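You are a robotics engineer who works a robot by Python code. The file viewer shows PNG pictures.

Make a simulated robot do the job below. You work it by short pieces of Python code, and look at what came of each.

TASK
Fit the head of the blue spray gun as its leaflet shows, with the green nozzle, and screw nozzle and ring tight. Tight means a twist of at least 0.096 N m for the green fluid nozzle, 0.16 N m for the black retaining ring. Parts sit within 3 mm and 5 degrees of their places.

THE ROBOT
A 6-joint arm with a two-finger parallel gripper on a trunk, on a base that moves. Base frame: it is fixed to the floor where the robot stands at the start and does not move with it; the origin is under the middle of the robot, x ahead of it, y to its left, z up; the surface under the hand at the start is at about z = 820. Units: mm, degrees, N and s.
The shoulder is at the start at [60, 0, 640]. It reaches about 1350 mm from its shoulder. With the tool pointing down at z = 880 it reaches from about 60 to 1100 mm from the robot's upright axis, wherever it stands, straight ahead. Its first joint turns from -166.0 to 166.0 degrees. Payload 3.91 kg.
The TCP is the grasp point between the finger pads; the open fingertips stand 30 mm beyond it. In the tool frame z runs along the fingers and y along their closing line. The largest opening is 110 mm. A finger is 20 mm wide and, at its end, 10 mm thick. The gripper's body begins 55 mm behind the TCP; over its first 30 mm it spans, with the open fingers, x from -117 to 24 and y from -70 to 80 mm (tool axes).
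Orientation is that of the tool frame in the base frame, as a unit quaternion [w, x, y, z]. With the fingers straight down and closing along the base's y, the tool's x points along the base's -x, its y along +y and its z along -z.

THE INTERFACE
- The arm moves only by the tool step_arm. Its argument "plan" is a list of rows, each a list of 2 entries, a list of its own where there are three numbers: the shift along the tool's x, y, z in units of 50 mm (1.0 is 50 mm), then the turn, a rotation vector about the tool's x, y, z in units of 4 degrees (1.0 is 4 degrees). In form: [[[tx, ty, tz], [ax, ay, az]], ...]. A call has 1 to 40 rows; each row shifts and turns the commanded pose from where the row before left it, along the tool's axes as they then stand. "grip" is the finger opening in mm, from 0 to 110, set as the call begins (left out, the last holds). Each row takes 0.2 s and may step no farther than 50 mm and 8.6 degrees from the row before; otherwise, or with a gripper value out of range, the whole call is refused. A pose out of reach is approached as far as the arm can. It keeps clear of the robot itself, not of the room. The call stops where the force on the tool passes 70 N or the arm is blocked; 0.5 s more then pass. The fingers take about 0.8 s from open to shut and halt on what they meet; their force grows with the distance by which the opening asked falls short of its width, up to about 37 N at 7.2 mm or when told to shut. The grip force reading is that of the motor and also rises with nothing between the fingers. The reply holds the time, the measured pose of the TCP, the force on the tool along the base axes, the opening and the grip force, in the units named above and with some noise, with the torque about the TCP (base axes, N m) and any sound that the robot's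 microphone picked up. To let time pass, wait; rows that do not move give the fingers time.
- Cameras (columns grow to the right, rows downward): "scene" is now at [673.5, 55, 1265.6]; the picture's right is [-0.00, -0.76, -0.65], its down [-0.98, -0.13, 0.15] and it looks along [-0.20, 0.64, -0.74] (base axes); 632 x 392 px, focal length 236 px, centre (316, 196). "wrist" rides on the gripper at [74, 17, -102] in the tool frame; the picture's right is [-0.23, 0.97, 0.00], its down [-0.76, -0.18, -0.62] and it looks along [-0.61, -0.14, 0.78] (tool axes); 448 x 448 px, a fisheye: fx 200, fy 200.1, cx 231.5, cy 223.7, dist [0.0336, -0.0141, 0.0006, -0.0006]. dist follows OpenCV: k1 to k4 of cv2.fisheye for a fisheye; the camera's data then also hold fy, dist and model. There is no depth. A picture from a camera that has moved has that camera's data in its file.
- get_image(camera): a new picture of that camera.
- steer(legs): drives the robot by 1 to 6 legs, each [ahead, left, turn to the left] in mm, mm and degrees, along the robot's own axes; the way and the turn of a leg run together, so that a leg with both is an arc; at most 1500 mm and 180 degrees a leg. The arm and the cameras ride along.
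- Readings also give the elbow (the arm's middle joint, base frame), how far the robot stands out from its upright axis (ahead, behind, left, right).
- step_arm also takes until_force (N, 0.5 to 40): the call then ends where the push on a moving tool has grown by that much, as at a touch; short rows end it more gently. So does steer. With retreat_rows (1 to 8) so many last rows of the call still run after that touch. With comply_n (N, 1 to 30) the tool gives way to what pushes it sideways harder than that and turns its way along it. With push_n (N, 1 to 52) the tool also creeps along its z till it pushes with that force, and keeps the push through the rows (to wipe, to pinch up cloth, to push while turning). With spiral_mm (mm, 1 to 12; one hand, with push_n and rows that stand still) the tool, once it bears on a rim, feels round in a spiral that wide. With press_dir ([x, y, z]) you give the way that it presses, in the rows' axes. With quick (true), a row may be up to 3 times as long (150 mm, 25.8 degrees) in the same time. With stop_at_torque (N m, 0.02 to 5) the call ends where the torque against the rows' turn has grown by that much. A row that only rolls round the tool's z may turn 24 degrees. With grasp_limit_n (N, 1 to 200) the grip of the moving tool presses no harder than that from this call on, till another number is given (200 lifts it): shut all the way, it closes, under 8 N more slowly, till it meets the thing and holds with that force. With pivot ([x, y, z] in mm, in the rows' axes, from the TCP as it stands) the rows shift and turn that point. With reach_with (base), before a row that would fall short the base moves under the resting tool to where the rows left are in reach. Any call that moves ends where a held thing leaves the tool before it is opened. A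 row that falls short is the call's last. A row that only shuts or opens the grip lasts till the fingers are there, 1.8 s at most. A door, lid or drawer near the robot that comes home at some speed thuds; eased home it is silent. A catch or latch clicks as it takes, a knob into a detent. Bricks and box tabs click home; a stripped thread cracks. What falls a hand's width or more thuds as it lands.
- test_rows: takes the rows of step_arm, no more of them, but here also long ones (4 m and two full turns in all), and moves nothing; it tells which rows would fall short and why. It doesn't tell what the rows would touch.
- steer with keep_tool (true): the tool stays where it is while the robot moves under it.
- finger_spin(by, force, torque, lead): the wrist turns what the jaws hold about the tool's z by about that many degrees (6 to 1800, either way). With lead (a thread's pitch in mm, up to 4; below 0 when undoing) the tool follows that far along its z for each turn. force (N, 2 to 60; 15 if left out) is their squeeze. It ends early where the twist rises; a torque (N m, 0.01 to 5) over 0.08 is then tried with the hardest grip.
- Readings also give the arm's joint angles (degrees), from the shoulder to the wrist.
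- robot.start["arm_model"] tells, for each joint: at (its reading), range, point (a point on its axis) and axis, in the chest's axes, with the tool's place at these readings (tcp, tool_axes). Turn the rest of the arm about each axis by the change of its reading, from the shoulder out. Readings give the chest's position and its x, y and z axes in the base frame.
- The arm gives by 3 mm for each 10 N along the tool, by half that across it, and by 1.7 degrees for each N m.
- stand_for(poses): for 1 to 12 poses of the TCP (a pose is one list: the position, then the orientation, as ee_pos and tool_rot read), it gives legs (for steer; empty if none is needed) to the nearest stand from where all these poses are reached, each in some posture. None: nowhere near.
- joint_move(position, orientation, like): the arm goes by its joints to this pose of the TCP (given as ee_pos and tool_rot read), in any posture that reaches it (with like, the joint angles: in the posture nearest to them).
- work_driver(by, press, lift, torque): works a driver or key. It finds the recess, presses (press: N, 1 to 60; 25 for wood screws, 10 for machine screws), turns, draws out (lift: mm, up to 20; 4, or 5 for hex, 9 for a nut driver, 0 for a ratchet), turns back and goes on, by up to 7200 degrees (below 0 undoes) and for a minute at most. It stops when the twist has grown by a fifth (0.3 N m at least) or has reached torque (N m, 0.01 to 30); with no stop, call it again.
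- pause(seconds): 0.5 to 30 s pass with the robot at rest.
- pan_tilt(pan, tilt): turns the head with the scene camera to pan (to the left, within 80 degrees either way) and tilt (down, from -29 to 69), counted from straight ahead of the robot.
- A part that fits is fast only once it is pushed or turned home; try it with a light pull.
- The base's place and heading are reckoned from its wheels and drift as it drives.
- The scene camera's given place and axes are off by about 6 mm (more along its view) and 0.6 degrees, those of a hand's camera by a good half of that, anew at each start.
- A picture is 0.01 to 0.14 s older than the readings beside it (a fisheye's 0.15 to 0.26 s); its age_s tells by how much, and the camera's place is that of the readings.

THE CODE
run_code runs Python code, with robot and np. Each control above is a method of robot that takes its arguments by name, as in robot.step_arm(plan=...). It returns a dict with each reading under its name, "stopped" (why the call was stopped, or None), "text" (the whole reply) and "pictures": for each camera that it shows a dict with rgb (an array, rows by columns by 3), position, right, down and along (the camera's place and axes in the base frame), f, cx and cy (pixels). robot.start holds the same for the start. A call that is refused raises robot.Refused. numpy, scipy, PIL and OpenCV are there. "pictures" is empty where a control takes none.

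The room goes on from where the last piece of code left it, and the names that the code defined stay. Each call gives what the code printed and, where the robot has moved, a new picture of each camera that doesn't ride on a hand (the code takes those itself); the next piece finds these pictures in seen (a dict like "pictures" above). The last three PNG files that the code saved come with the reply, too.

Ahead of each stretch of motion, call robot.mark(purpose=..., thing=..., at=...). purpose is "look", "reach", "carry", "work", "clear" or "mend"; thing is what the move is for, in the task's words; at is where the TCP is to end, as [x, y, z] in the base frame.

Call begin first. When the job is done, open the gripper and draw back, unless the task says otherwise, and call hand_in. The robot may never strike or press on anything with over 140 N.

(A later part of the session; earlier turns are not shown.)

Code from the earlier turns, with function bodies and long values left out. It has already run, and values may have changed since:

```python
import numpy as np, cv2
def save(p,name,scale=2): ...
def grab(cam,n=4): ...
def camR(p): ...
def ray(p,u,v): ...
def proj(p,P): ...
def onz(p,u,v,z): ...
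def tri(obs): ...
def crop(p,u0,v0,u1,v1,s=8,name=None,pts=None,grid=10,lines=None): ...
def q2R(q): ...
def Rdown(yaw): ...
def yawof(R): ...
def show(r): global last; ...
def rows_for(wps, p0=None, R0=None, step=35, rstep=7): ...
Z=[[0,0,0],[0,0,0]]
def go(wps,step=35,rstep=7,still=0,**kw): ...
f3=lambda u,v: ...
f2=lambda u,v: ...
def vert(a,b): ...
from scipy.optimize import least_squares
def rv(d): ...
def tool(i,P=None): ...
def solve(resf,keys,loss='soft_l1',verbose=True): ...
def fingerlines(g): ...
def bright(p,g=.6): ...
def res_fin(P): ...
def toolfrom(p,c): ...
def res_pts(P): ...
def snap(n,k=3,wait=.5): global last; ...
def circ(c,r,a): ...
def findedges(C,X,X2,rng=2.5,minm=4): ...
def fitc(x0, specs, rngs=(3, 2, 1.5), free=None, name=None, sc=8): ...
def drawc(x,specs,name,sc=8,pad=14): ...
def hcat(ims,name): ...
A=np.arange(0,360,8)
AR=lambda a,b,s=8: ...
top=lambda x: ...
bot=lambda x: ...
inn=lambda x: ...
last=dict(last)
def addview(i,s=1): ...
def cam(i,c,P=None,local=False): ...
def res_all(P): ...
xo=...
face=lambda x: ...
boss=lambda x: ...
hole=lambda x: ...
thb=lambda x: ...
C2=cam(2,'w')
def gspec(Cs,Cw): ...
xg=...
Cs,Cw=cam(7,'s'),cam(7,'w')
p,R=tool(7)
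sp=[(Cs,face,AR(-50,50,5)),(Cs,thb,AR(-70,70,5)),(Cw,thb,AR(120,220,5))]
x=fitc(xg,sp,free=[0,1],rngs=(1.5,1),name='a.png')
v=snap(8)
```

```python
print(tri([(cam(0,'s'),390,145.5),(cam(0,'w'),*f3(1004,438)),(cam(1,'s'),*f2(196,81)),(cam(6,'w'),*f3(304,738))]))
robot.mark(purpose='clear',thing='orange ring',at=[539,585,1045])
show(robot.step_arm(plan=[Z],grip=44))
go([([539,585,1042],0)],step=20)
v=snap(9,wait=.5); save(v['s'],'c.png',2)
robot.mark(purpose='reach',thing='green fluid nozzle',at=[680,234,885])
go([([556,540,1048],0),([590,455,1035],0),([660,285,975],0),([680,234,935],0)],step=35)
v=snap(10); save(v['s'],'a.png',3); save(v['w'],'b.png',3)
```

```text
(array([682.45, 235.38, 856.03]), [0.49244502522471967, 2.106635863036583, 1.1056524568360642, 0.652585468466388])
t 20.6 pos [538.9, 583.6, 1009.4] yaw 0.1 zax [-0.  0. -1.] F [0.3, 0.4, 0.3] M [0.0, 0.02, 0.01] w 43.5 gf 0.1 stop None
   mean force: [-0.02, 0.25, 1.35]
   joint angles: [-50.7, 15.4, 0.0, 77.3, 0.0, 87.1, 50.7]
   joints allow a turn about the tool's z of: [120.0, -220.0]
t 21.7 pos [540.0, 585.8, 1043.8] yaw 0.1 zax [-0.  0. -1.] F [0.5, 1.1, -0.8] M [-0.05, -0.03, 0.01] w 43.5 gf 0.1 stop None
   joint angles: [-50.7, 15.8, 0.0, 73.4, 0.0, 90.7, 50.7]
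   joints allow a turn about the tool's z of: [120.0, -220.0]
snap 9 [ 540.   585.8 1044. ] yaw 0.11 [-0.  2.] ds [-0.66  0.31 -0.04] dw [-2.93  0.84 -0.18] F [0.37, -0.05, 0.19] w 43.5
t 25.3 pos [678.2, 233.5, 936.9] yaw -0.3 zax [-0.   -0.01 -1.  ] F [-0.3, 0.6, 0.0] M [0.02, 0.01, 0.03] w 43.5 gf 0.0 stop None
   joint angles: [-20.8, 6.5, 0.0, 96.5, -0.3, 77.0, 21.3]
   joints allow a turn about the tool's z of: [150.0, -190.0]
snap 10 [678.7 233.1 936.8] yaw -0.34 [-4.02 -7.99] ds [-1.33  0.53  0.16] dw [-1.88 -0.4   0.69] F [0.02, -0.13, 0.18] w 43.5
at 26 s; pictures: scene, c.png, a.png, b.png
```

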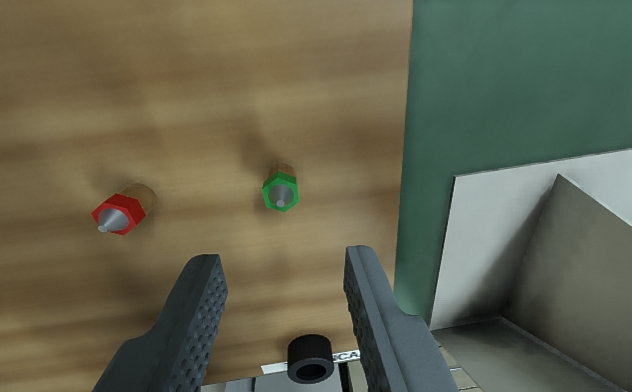

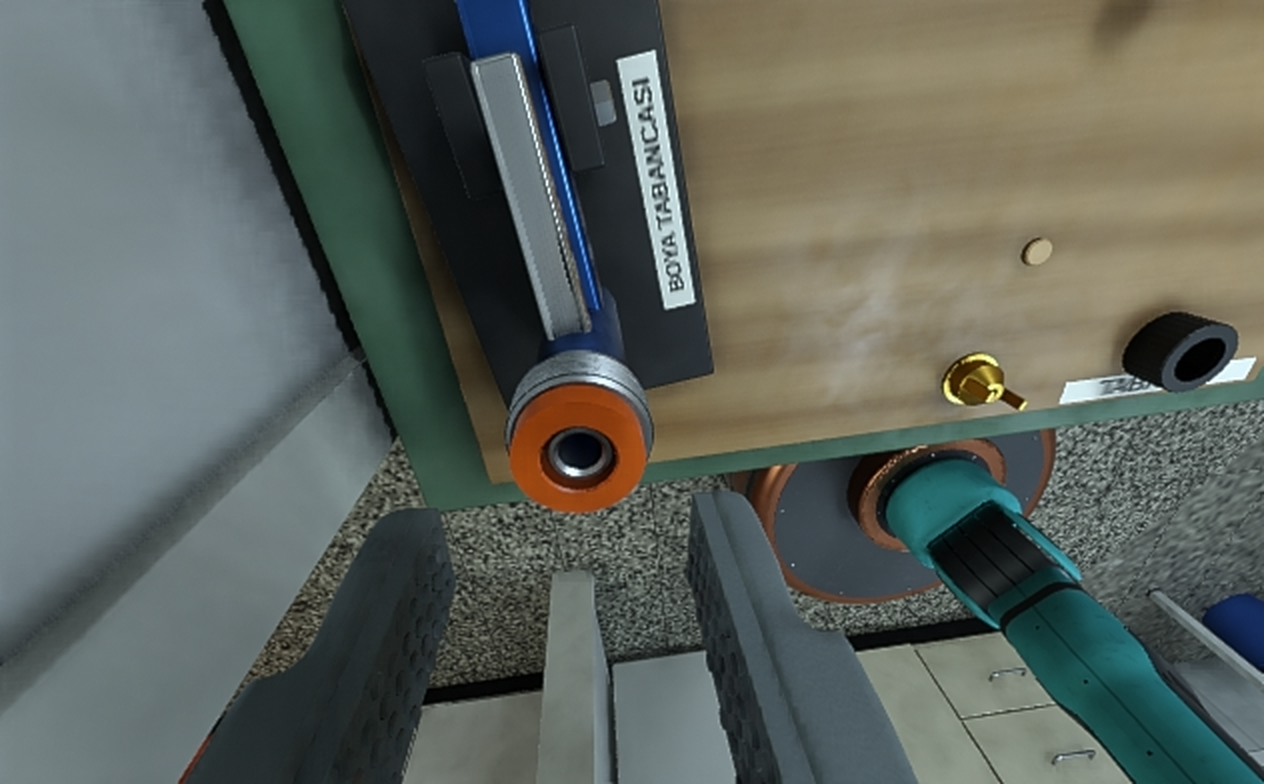

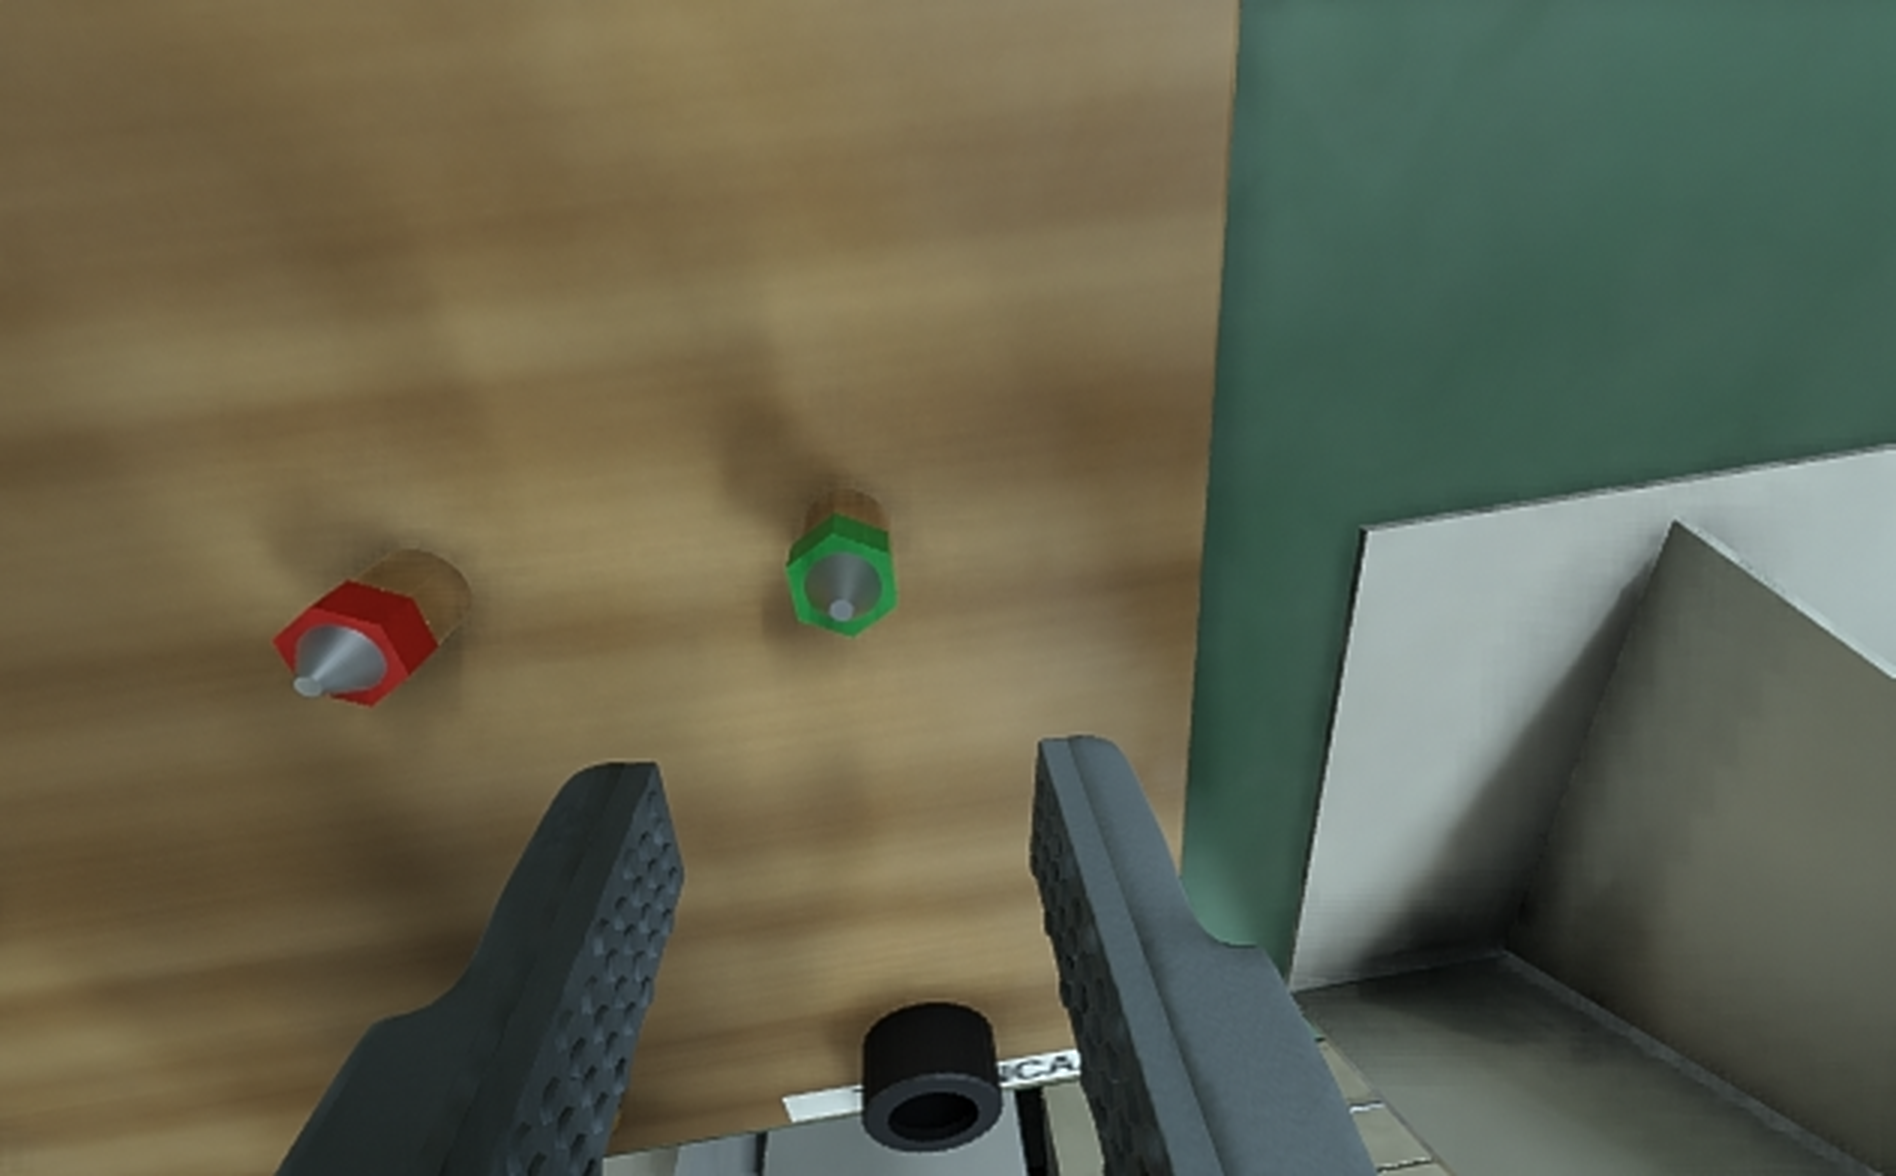

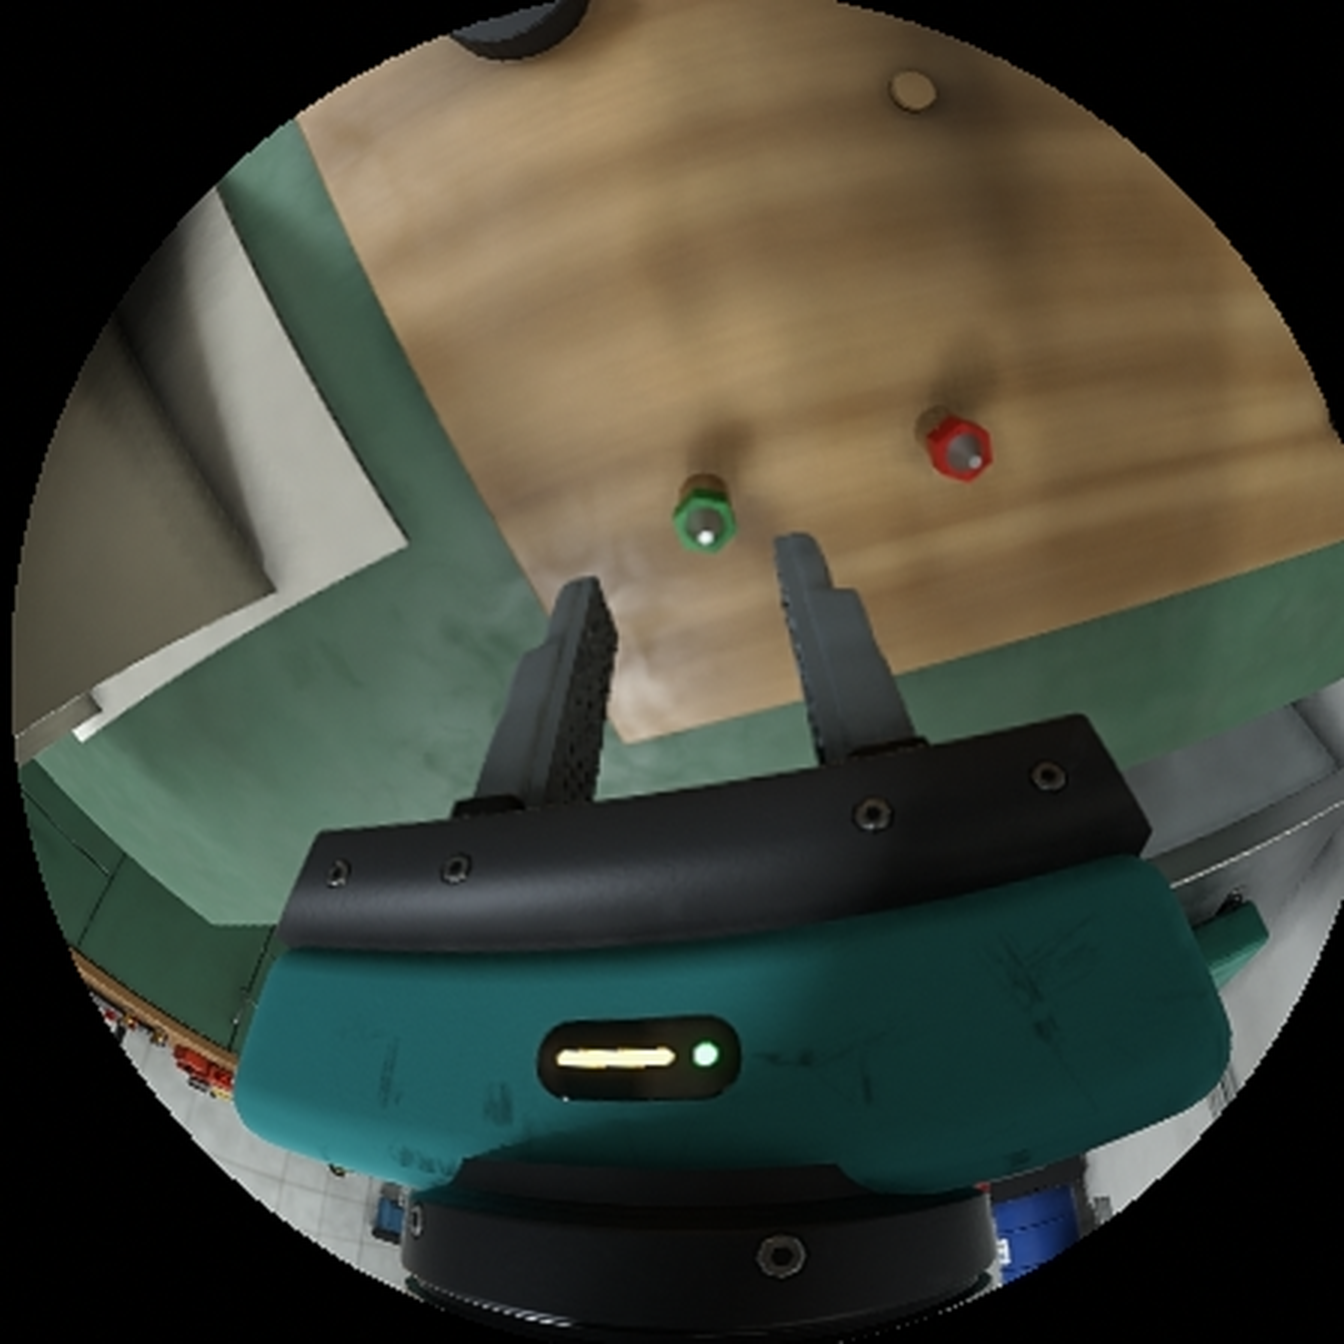

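```python
Cs,Cw=cam(10,'s'),cam(10,'w'); p,R=tool(10)
tip,e=tri([(Cs,*f3(841,610)),(Cw,*f3(706,537))]); print(tip,e)
hx=[(834,531),(891,549),(897,604),(853,637),(798,620),(786,567)]
def f(x): return np.concatenate([proj(Cs,circ([tip[0],tip[1],x[0]],x[1],[x[2]-60*k]))[0]-f3(*uv) for k,uv in enumerate(hx)])
s=least_squares(f,[855,11,10]); print(s.x,s.fun)
hz,hr,ha=s.x
L=lambda C:[proj(C,circ([tip[0],tip[1],z],hr,ha+60*np.arange(7))) for z in (hz,hz-9)]+[proj(C,circ([tip[0],tip[1],831.7],9,A))]
hcat([crop(Cs,250,150,310,220,13,lines=L(Cs)),crop(Cw,215,150,255,195,20,lines=L(Cw))],'n1.png')
Cs,Cw=cam(9,'s'),cam(9,'w')
x9=fitc([540,584.8,990.2,15.8,982.2,9.3],[(Cs,top,A),(Cw,top,A),(Cs,bot,AR(-60,60)),(Cw,bot,AR(120,230)),(Cs,inn,AR(-70,70))],name='n2.png')
```

```text
[684.57 235.81 866.57] [0.006906540733950957, 0.0069065407339558875]
[857.6   10.92   5.77] [-0.78  0.02 -0.38  0.88  0.45  0.06 -0.03 -0.34 -0.27 -0.51 -0.52 -0.25]
fit [540.65 584.76 990.26  15.85 980.04   9.42] n 127 med 0.24
at 26 s; pictures: n1.png, n2.png
```

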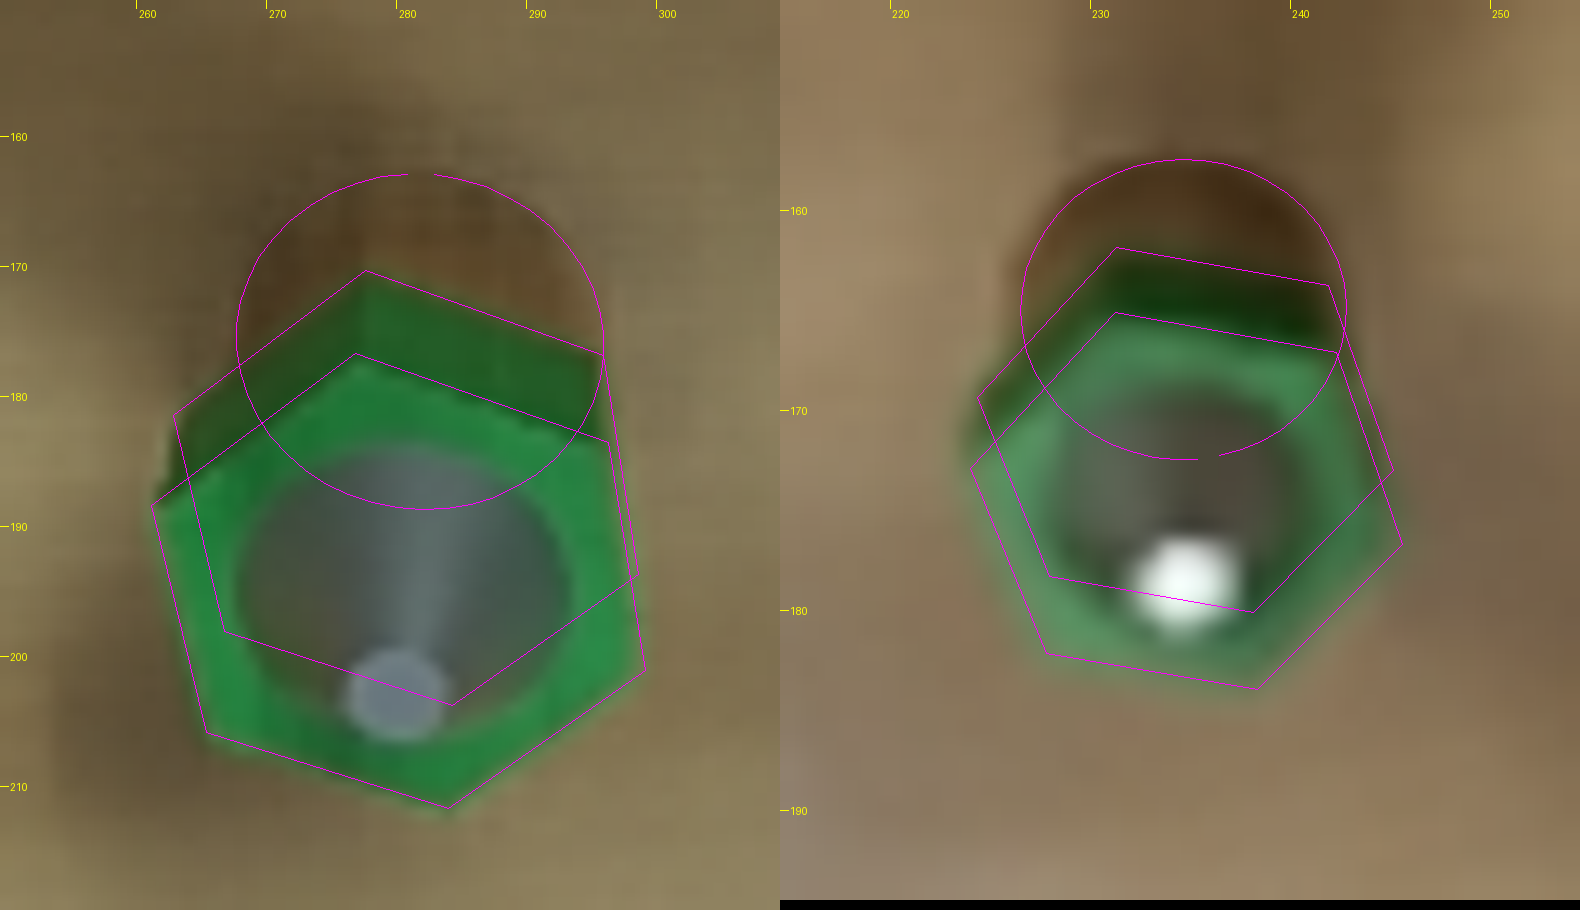

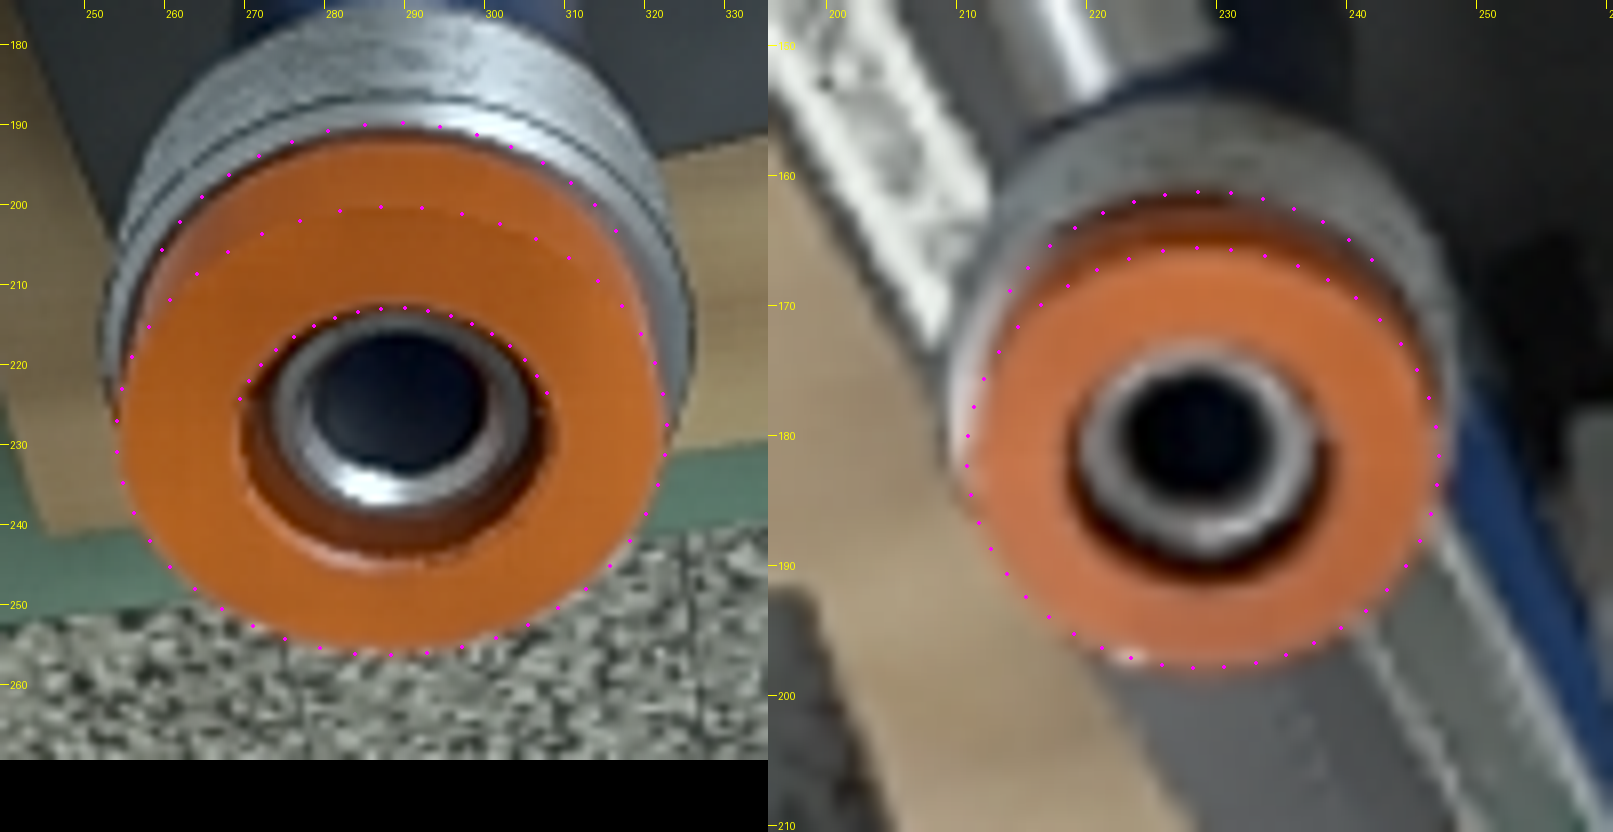

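View /workdir/runs/start0/n1.png

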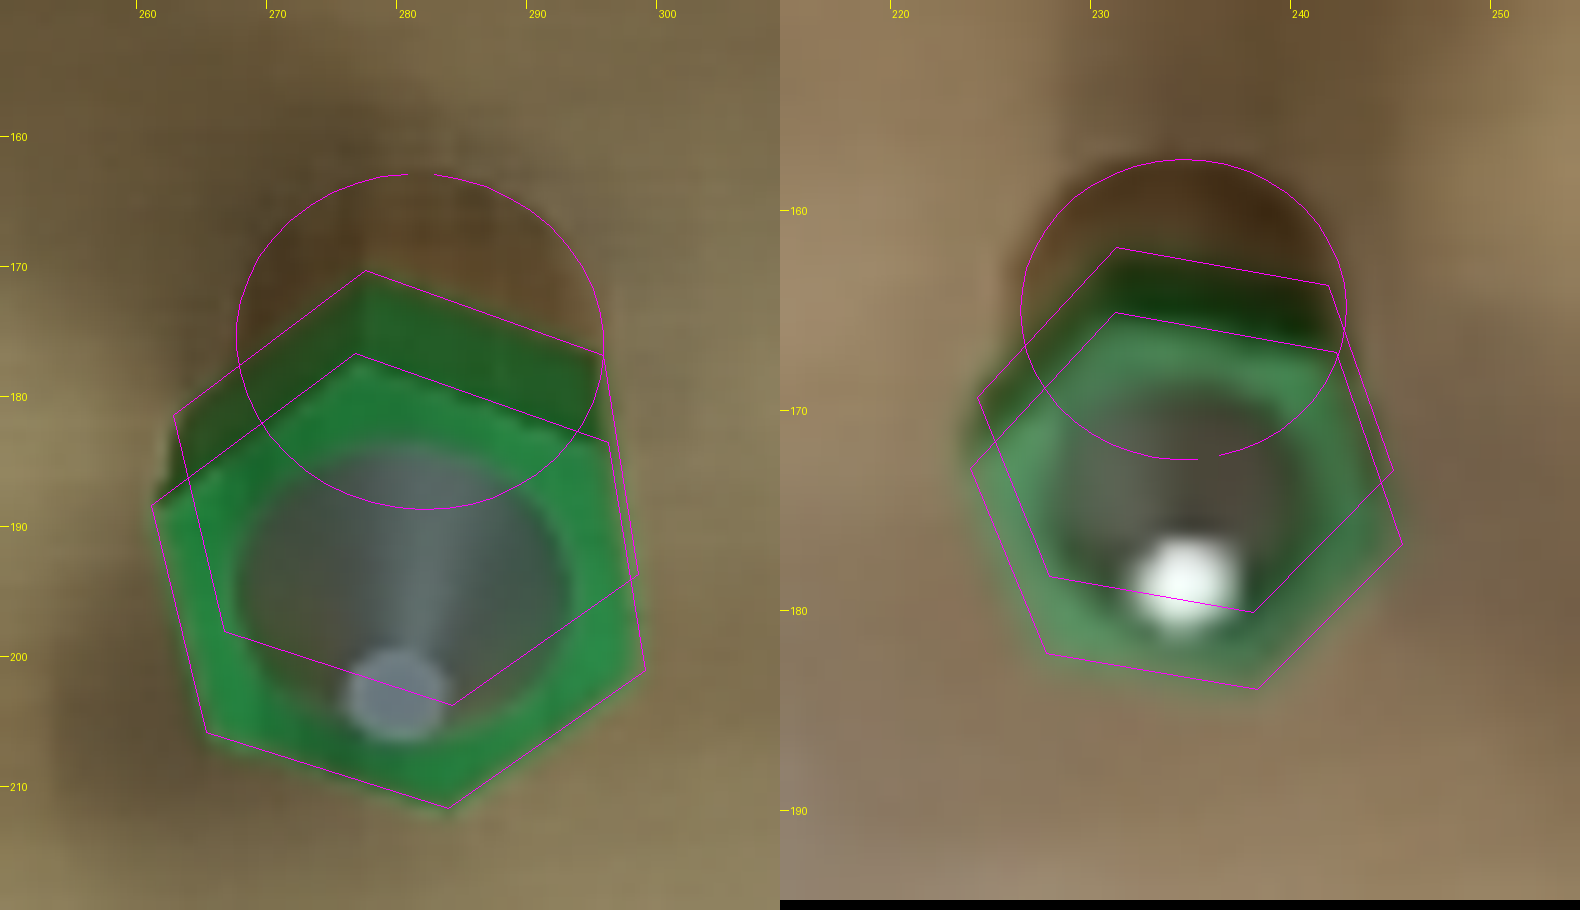

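```python
robot.mark(purpose='reach',thing='green fluid nozzle',at=[684.6,235.8,881.3])
go([([684.6,235.8,905],5.8),([684.6,235.8,883],5.8)],step=15,grip=32)
v=snap(11)
def hexpts(x,z,ks,ts):
    c=circ([x[0],x[1],z],x[3],x[4]+60*np.arange(13)); return np.array([c[k]+t*(c[k+1]-c[k]) for k in ks for t in ts])
def fithex(x0,Cl,name=None,rngs=(4,2.5,1.5)):
    x=np.array(x0,float); ts=np.linspace(.15,.85,7)
    for rng in rngs:
        E=[findedges(C,hexpts(x,x[2],range(6),ts),hexpts(x,x[2],range(6),ts+.01),rng) for C in Cl]
        s=least_squares(lambda y:np.concatenate([((proj(C,hexpts(y,y[2],range(6),ts))-e)*n).sum(1)[ok] for C,(e,n,ok) in zip(Cl,E)]),x,loss='cauchy',f_scale=.3); x=s.x
    print('hex',x,np.median(abs(s.fun)))
    if name:
        ims=[]
        for C in Cl:
            L=[proj(C,circ([x[0],x[1],z],x[3],x[4]+60*np.arange(7))) for z in (x[2],x[2]-8)]; U=np.concatenate(L); lo=U.min(0)-22;hi=U.max(0)+22
            ims.append(crop(bright(C,.75),*lo,*hi,int(850/(hi-lo).max()),lines=L))
        hcat(ims,name)
    return x
Cs,Cw=cam(11,'s'),cam(11,'w'); p,R=tool(11)
xh=fithex([684.6,235.8,857.6,10.95,5.8],[Cs,Cw],'a.png',rngs=(2.5,1.5,1.5)); print(xh[:3]-p)
```

```text
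t 27.4 pos [683.0, 235.4, 883.6] yaw 5.7 zax [ 0. -0. -1.] F [-0.1, -0.4, -0.8] M [0.01, -0.02, 0.01] w 31.5 gf 0.1 stop None
   joint angles: [-20.8, 7.9, 0.0, 100.5, -0.2, 71.1, 15.2]
   joints allow a turn about the tool's z of: [150.0, -180.0]
snap 11 [683.1 235.5 883.9] yaw 5.73 [ 4.09 -1.8 ] ds [-0.34  1.03 -0.13] dw [-0.25  0.48  0.03] F [0.09, -0.52, 0.19] w 31.5
hex [683.73 235.39 858.23  10.75   6.56] 0.1480077611644844
[  0.63  -0.11 -25.67]
at 28 s; pictures: scene, a.png
```

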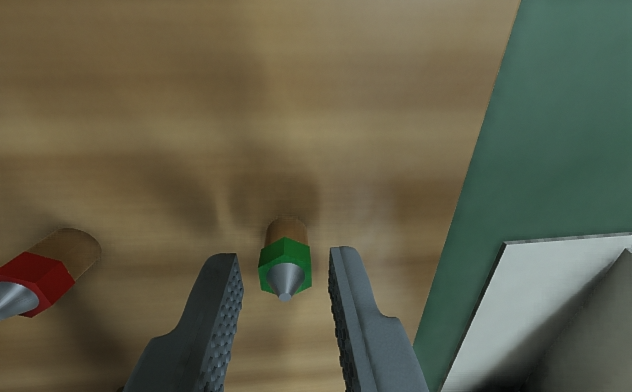

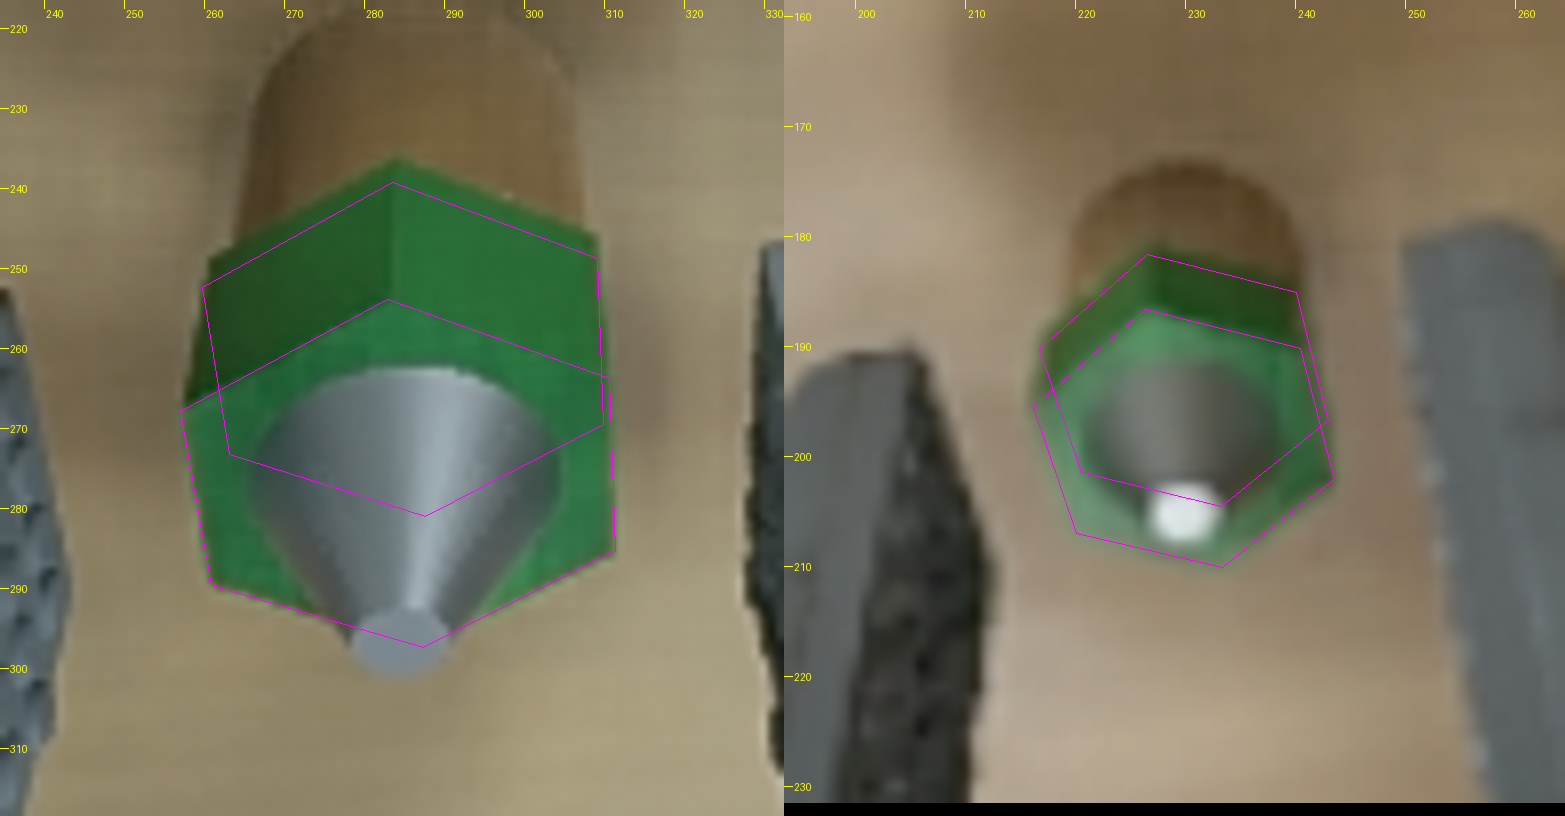

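```python
go([([683.7,235.4,880.8],6.5)])
show(robot.step_arm(plan=[Z],grip=0,grasp_limit_n=20))
v=snap(12); Cs,Cw=cam(12,'s'),cam(12,'w'); p,R=tool(12)
xh=fithex(xh,[Cs,Cw],'a.png',rngs=(3,2,1.5)); print(xh[:3]-p)
```

```text
t 28.8 pos [684.3, 234.9, 880.2] yaw 6.5 zax [ 0.  0. -1.] F [0.3, -0.4, 0.0] M [0.02, -0.01, 0.02] w 31.5 gf 0.1 stop None
   joint angles: [-20.7, 8.1, 0.0, 100.6, 0.1, 70.9, 14.0]
   joints allow a turn about the tool's z of: [150.0, -180.0]
t 29.9 pos [684.4, 234.4, 879.9] yaw 6.5 zax [ 0.  0. -1.] F [-0.2, -0.1, 0.1] M [-0.01, 0.0, 0.0] w 17.6 gf 17.8 stop None
   mean force: [0.08, 0.18, -0.09]
   joint angles: [-20.6, 8.1, 0.0, 100.6, 0.1, 71.1, 14.0]
   joints allow a turn about the tool's z of: [150.0, -180.0]
snap 12 [683.9 237.  879.7] yaw 6.65 [-1.88 -2.11] ds [-0.06 -0.79  0.52] dw [-0.53 -0.69 -0.03] F [0.0, -0.16, -0.15] w 17.6
hex [685.15 236.21 858.79  10.62  14.46] 0.36168261839060667
[  1.25  -0.79 -20.91]
at 30 s; pictures: scene, a.png
```

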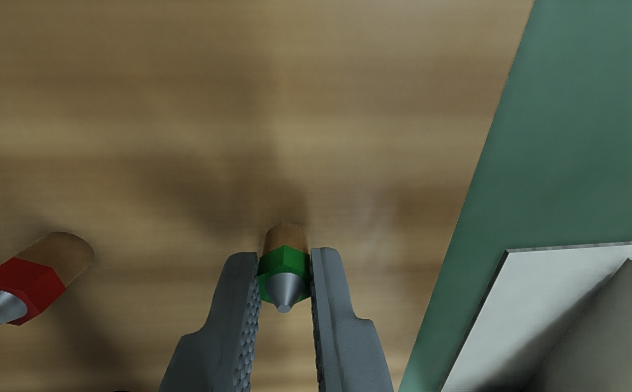

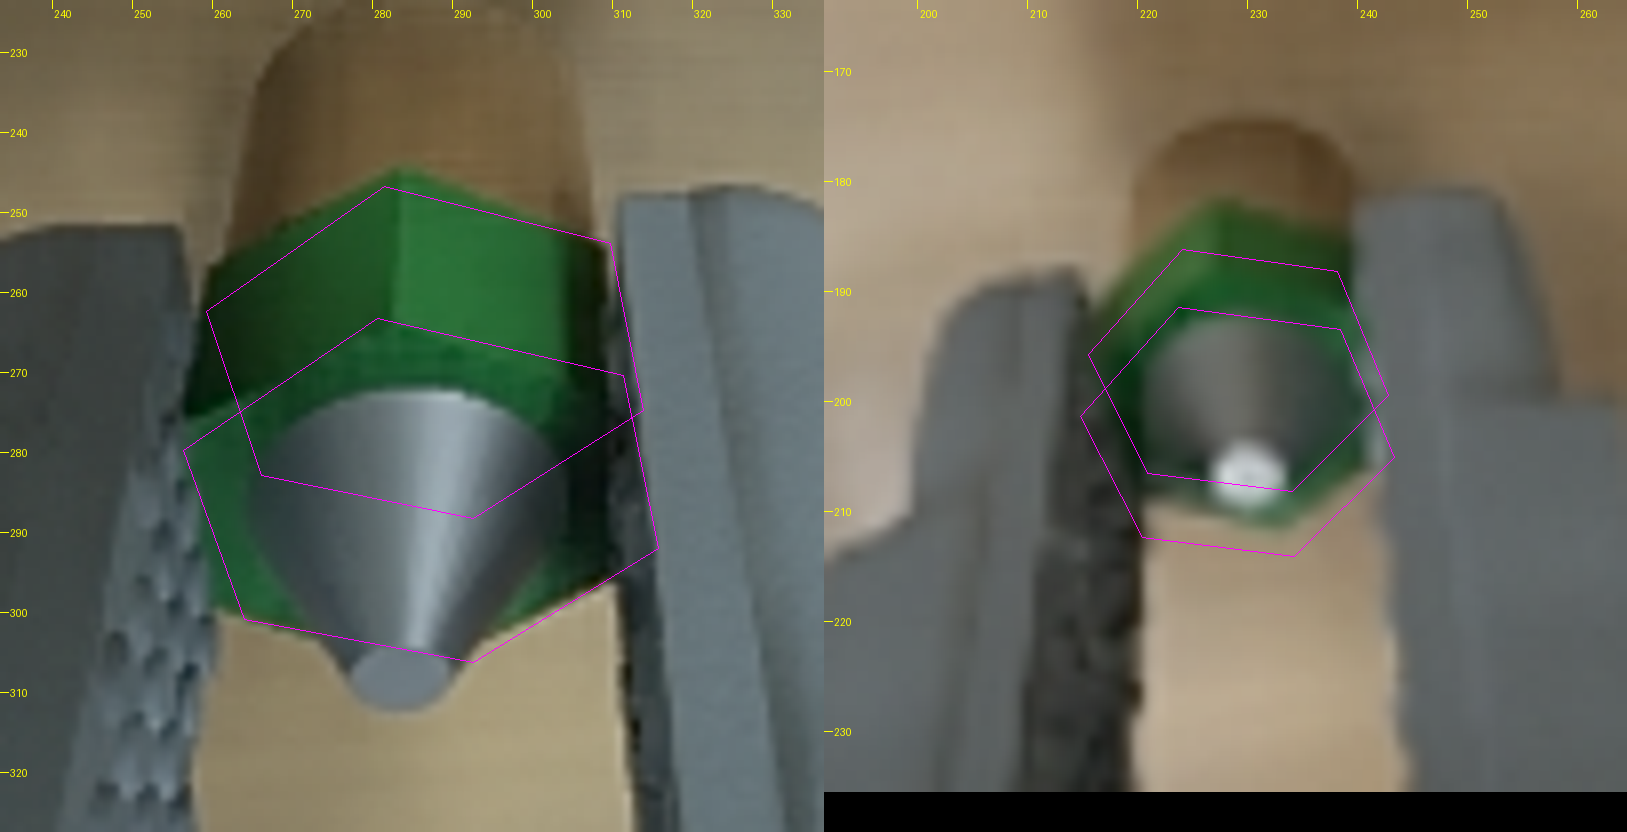

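```python
Ls,Lw=cam(12,'s',local=True),cam(12,'w',local=True)
print(tri([(Ls,283,308.2),(Lw,230,206.6)]))
print(tri([(cam(11,'s',local=True),284.2,296.8),(cam(11,'w',local=True),229.8,205)]))
t=tri([(Cs,283,308.2),(Cw,230,206.6)])[0]
xh=fithex([t[0],t[1],t[2]-9,10.8,6.5],[Cs,Cw],'n3.png',rngs=(1.25,1)); print(xh[:3]-p)
```

```text
(array([ 0.4 ,  0.25, 13.7 ]), [0.11232355447763455, 0.11232355447763727])
(array([-0.51, -0.1 , 17.21]), [0.13142093201217145, 0.1314209320121706])
hex [683.5  237.06 857.66  10.78   5.94] 0.11271153937167219
[ -0.4    0.06 -22.04]
at 30 s; pictures: n3.png
```

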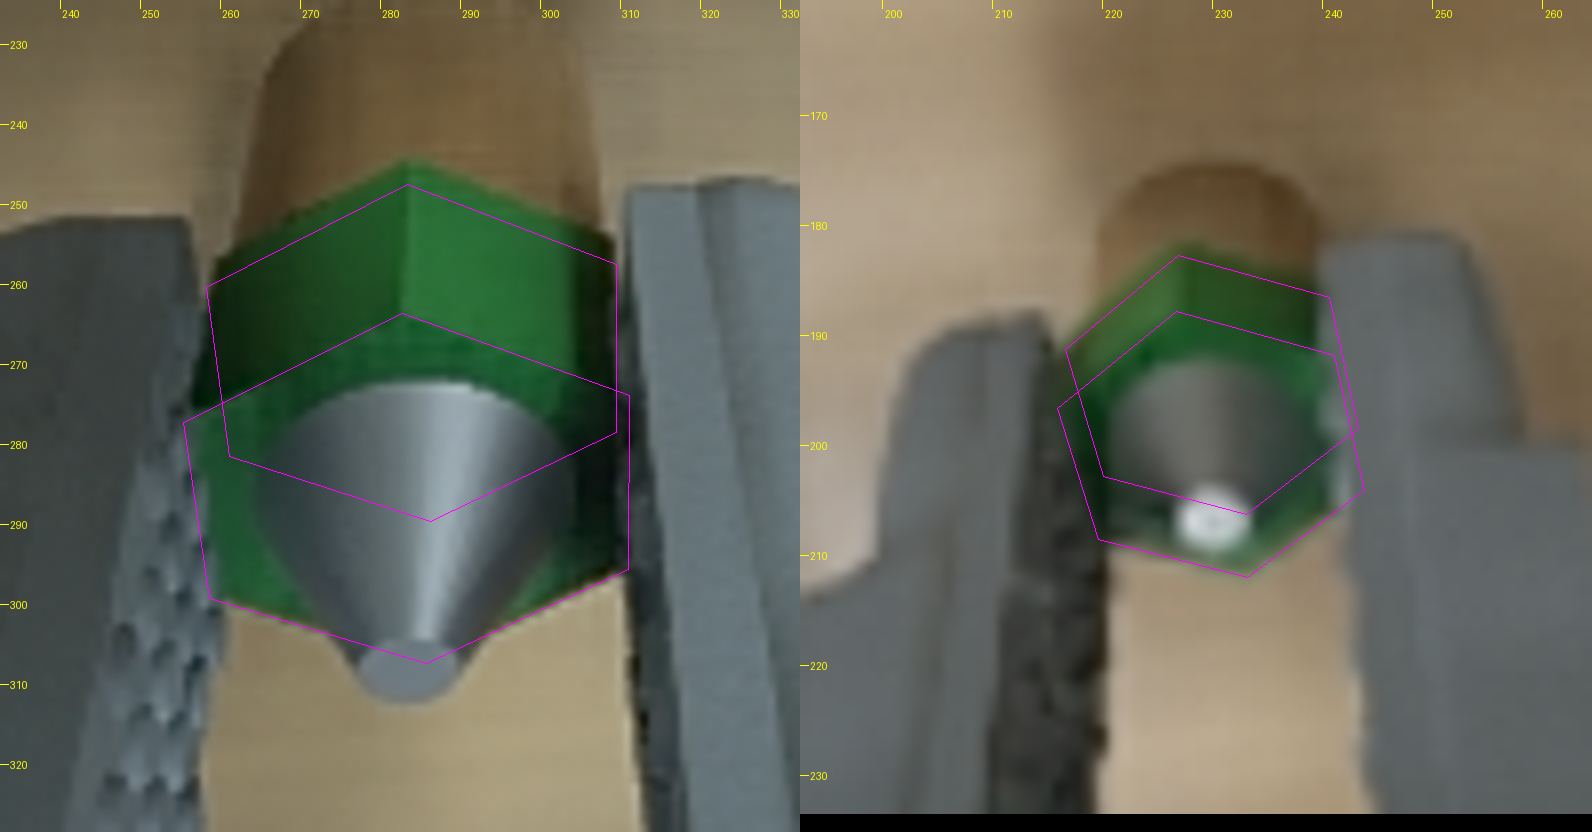

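```python
print(last['stands out'],last['ee_pos'])
robot.mark(purpose='carry',thing='green fluid nozzle',at=[540.3,584.8,1028])
go([([683.9,236.5,908],6.6)],step=10)
go([([680,242,950],6.6),([650,310,1010],6.6),([590,460,1065],6.6),([556,545,1072],6.6),([540.4,584.8,1060],6.6)],step=32)
v=snap(13); Cs,Cw=cam(13,'s'),cam(13,'w'); p,R=tool(13)
hcat([crop(v['s'],230,160,340,320,6),crop(v['w'],195,140,270,225,11)],'a.png')
```

```text
[799.0, 305.0, 305.0, 305.0] [683.9, 237.0, 879.7]
t 31.7 pos [685.8, 234.8, 908.1] yaw 6.7 zax [-0. -0. -1.] F [1.0, 0.6, -0.1] M [0.02, -0.03, -0.01] w 17.6 gf 17.7 stop None
   joint angles: [-20.6, 7.7, 0.0, 98.2, 0.0, 74.0, 14.0]
   joints allow a turn about the tool's z of: [150.0, -180.0]
t 35.1 pos [537.1, 584.0, 1062.0] yaw 6.7 zax [ 0.    0.01 -1.  ] F [0.5, 0.0, -0.6] M [-0.03, 0.03, -0.02] w 17.6 gf 17.1 stop None
   joint angles: [-50.8, 15.5, 0.0, 71.8, 0.0, 91.9, 44.1]
   joints allow a turn about the tool's z of: [120.0, -210.0]
snap 13 [ 537.2  584.  1061.9] yaw 6.65 [3.53 8.22] ds [0.05 0.49 1.13] dw [0.67 0.98 0.24] F [0.24, 0.0, -0.06] w 17.6
at 36 s; pictures: scene, a.png
```

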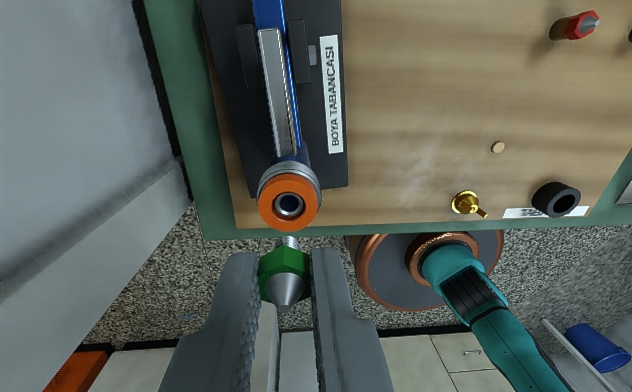

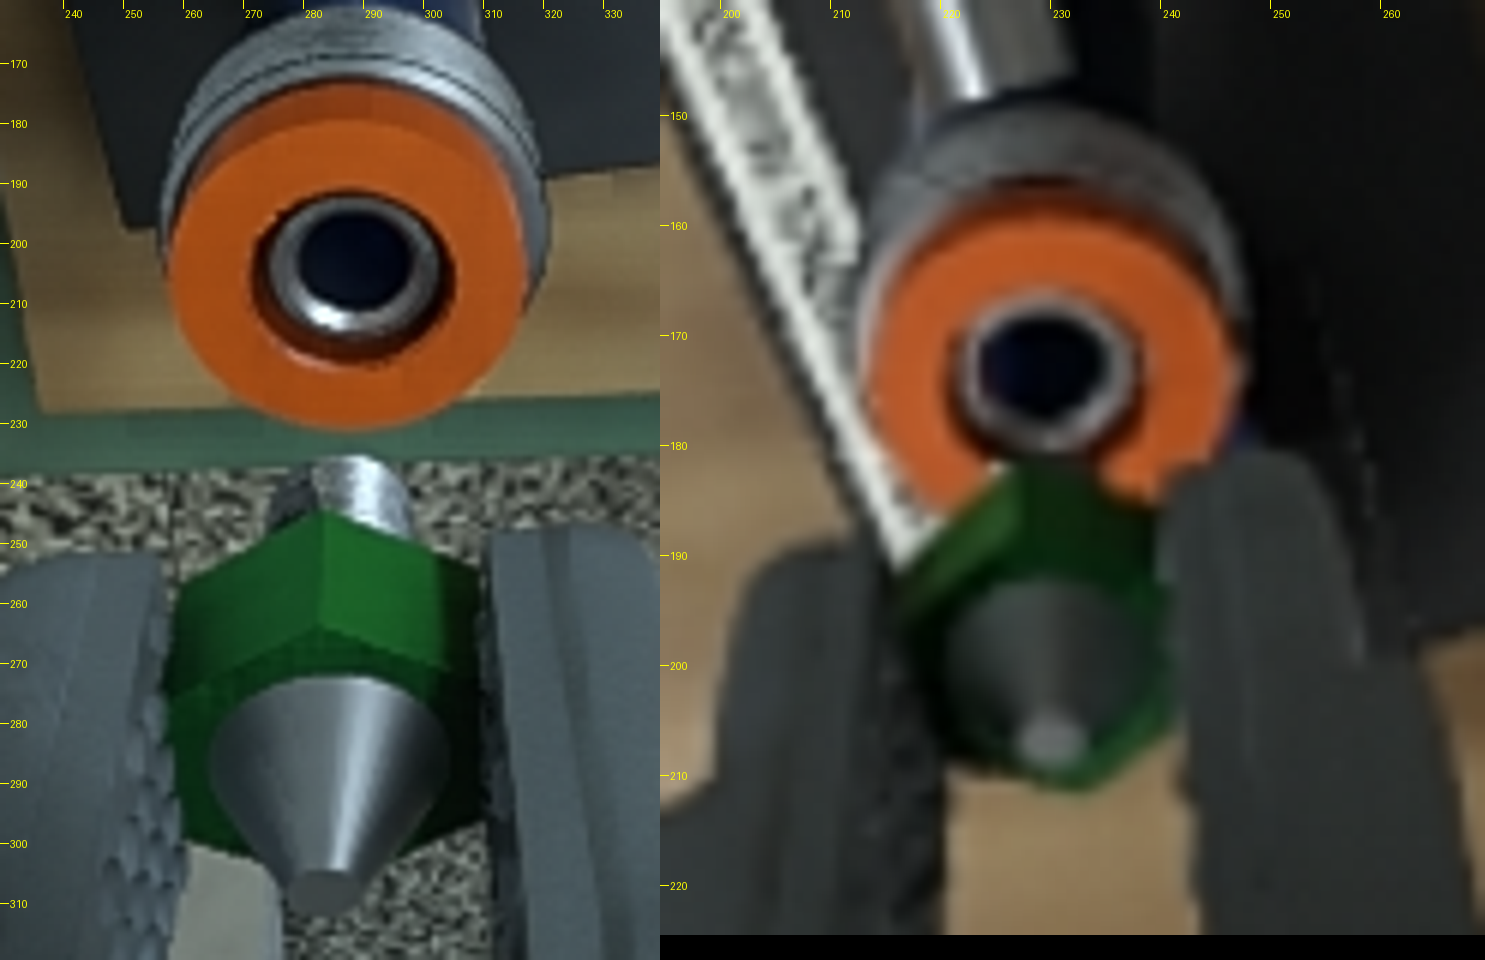

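```python
x9=fitc([540.4,584.8,990.2,15.8,982.2,9.3],[(Cs,top,A),(Cw,top,AR(60,300)),(Cs,inn,AR(-70,70))],free=[0,1,2,3,5]); print(x9[:3]-p)
xb=fitc([x9[0]-.1,x9[1],985.7,5.3],[(Cs,top,A),(Cw,top,A)],rngs=(1.5,1),name='n4.png'); print(xb[:3]-p)
Ls=cam(13,'s',local=True)
for z in (44,46,48,50): print(z,proj(Ls,[[.4-5,.1,z],[.4,5.1,z],[.4,-4.9,z]]).round(1).tolist())
```

```text
fit [539.72 584.31 989.36  15.81 982.2    9.29] n 87 med 0.13
[  2.52   0.31 -72.54]
fit [539.56 583.91 984.92   5.37] n 87 med 0.18
[  2.36  -0.09 -76.98]
44 [[285.2, 236.5], [274.2, 246.5], [297.6, 245.2]]
46 [[285.3, 233.6], [274.5, 243.5], [297.5, 242.2]]
48 [[285.4, 230.8], [274.8, 240.6], [297.4, 239.3]]
50 [[285.5, 228.1], [275.0, 237.8], [297.3, 236.6]]
at 36 s; pictures: n4.png
```

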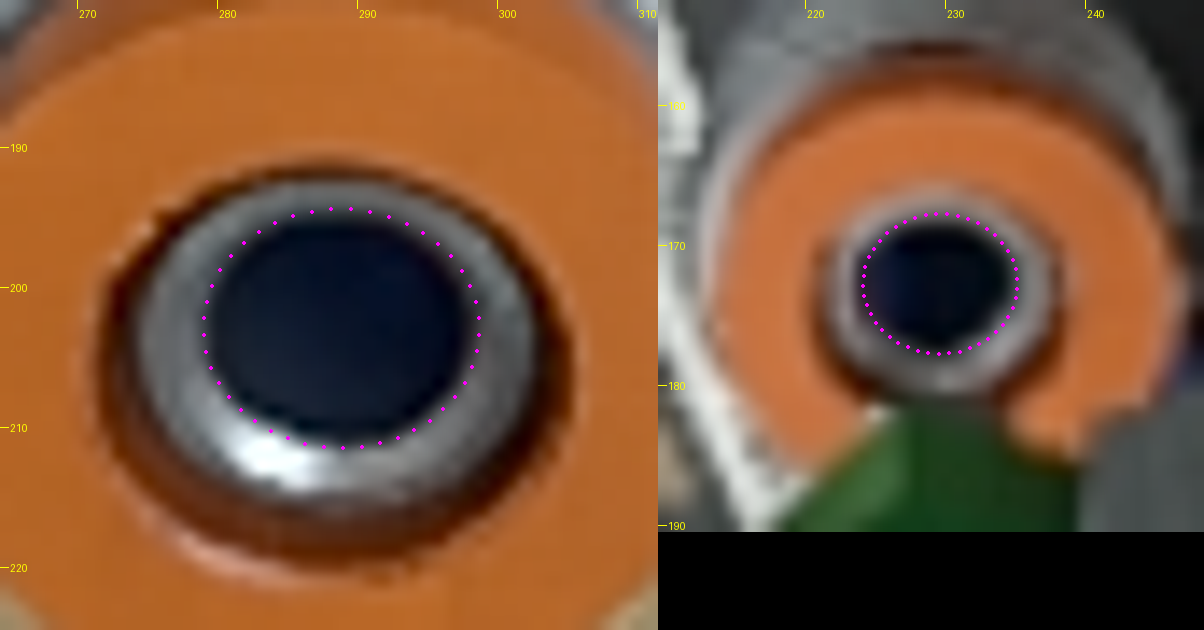

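```python
go([([540.1,584.2,1046],6.6),([540.1,584.2,1036],6.6)],step=10)
def chk(n,name='a.png'):
    global Cs,Cw,p,R,v
    v=snap(n); Cs,Cw=cam(n,'s'),cam(n,'w'); p,R=tool(n); y=yawof(R)
    x=fitc([539.8,584.5,989.8,15.82,982.2,9.3],[(Cs,top,y+AR(-60,60,4)),(Cw,top,y+AR(125,225,4))],free=[0,1,2],name=name,rngs=(2.5,1.5,1)); print('orange rel',x[:3]-p, 'local',R.T@(x[:3]-p)); return x
chk(14)
```

```text
t 36.9 pos [541.8, 583.2, 1036.8] yaw 6.7 zax [ 0.01  0.   -1.  ] F [0.6, -0.1, -0.3] M [-0.01, -0.01, 0.0] w 17.6 gf 17.7 stop None
   joint angles: [-50.7, 15.6, 0.0, 74.4, -0.3, 89.6, 44.0]
   joints allow a turn about the tool's z of: [120.0, -210.0]
snap 14 [ 541.6  583.5 1036.5] yaw 6.65 [5.88 2.35] ds [-0.64  1.67 -0.3 ] dw [-0.35  1.77  0.14] F [-0.06, 0.0, -0.06] w 17.6
fit [538.79 583.55 987.95  15.82 982.2    9.3 ] n 48 med 0.22
orange rel [ -2.81   0.05 -48.55] local [ 3.08  0.3  48.53]
at 37 s; pictures: scene, a.png
```

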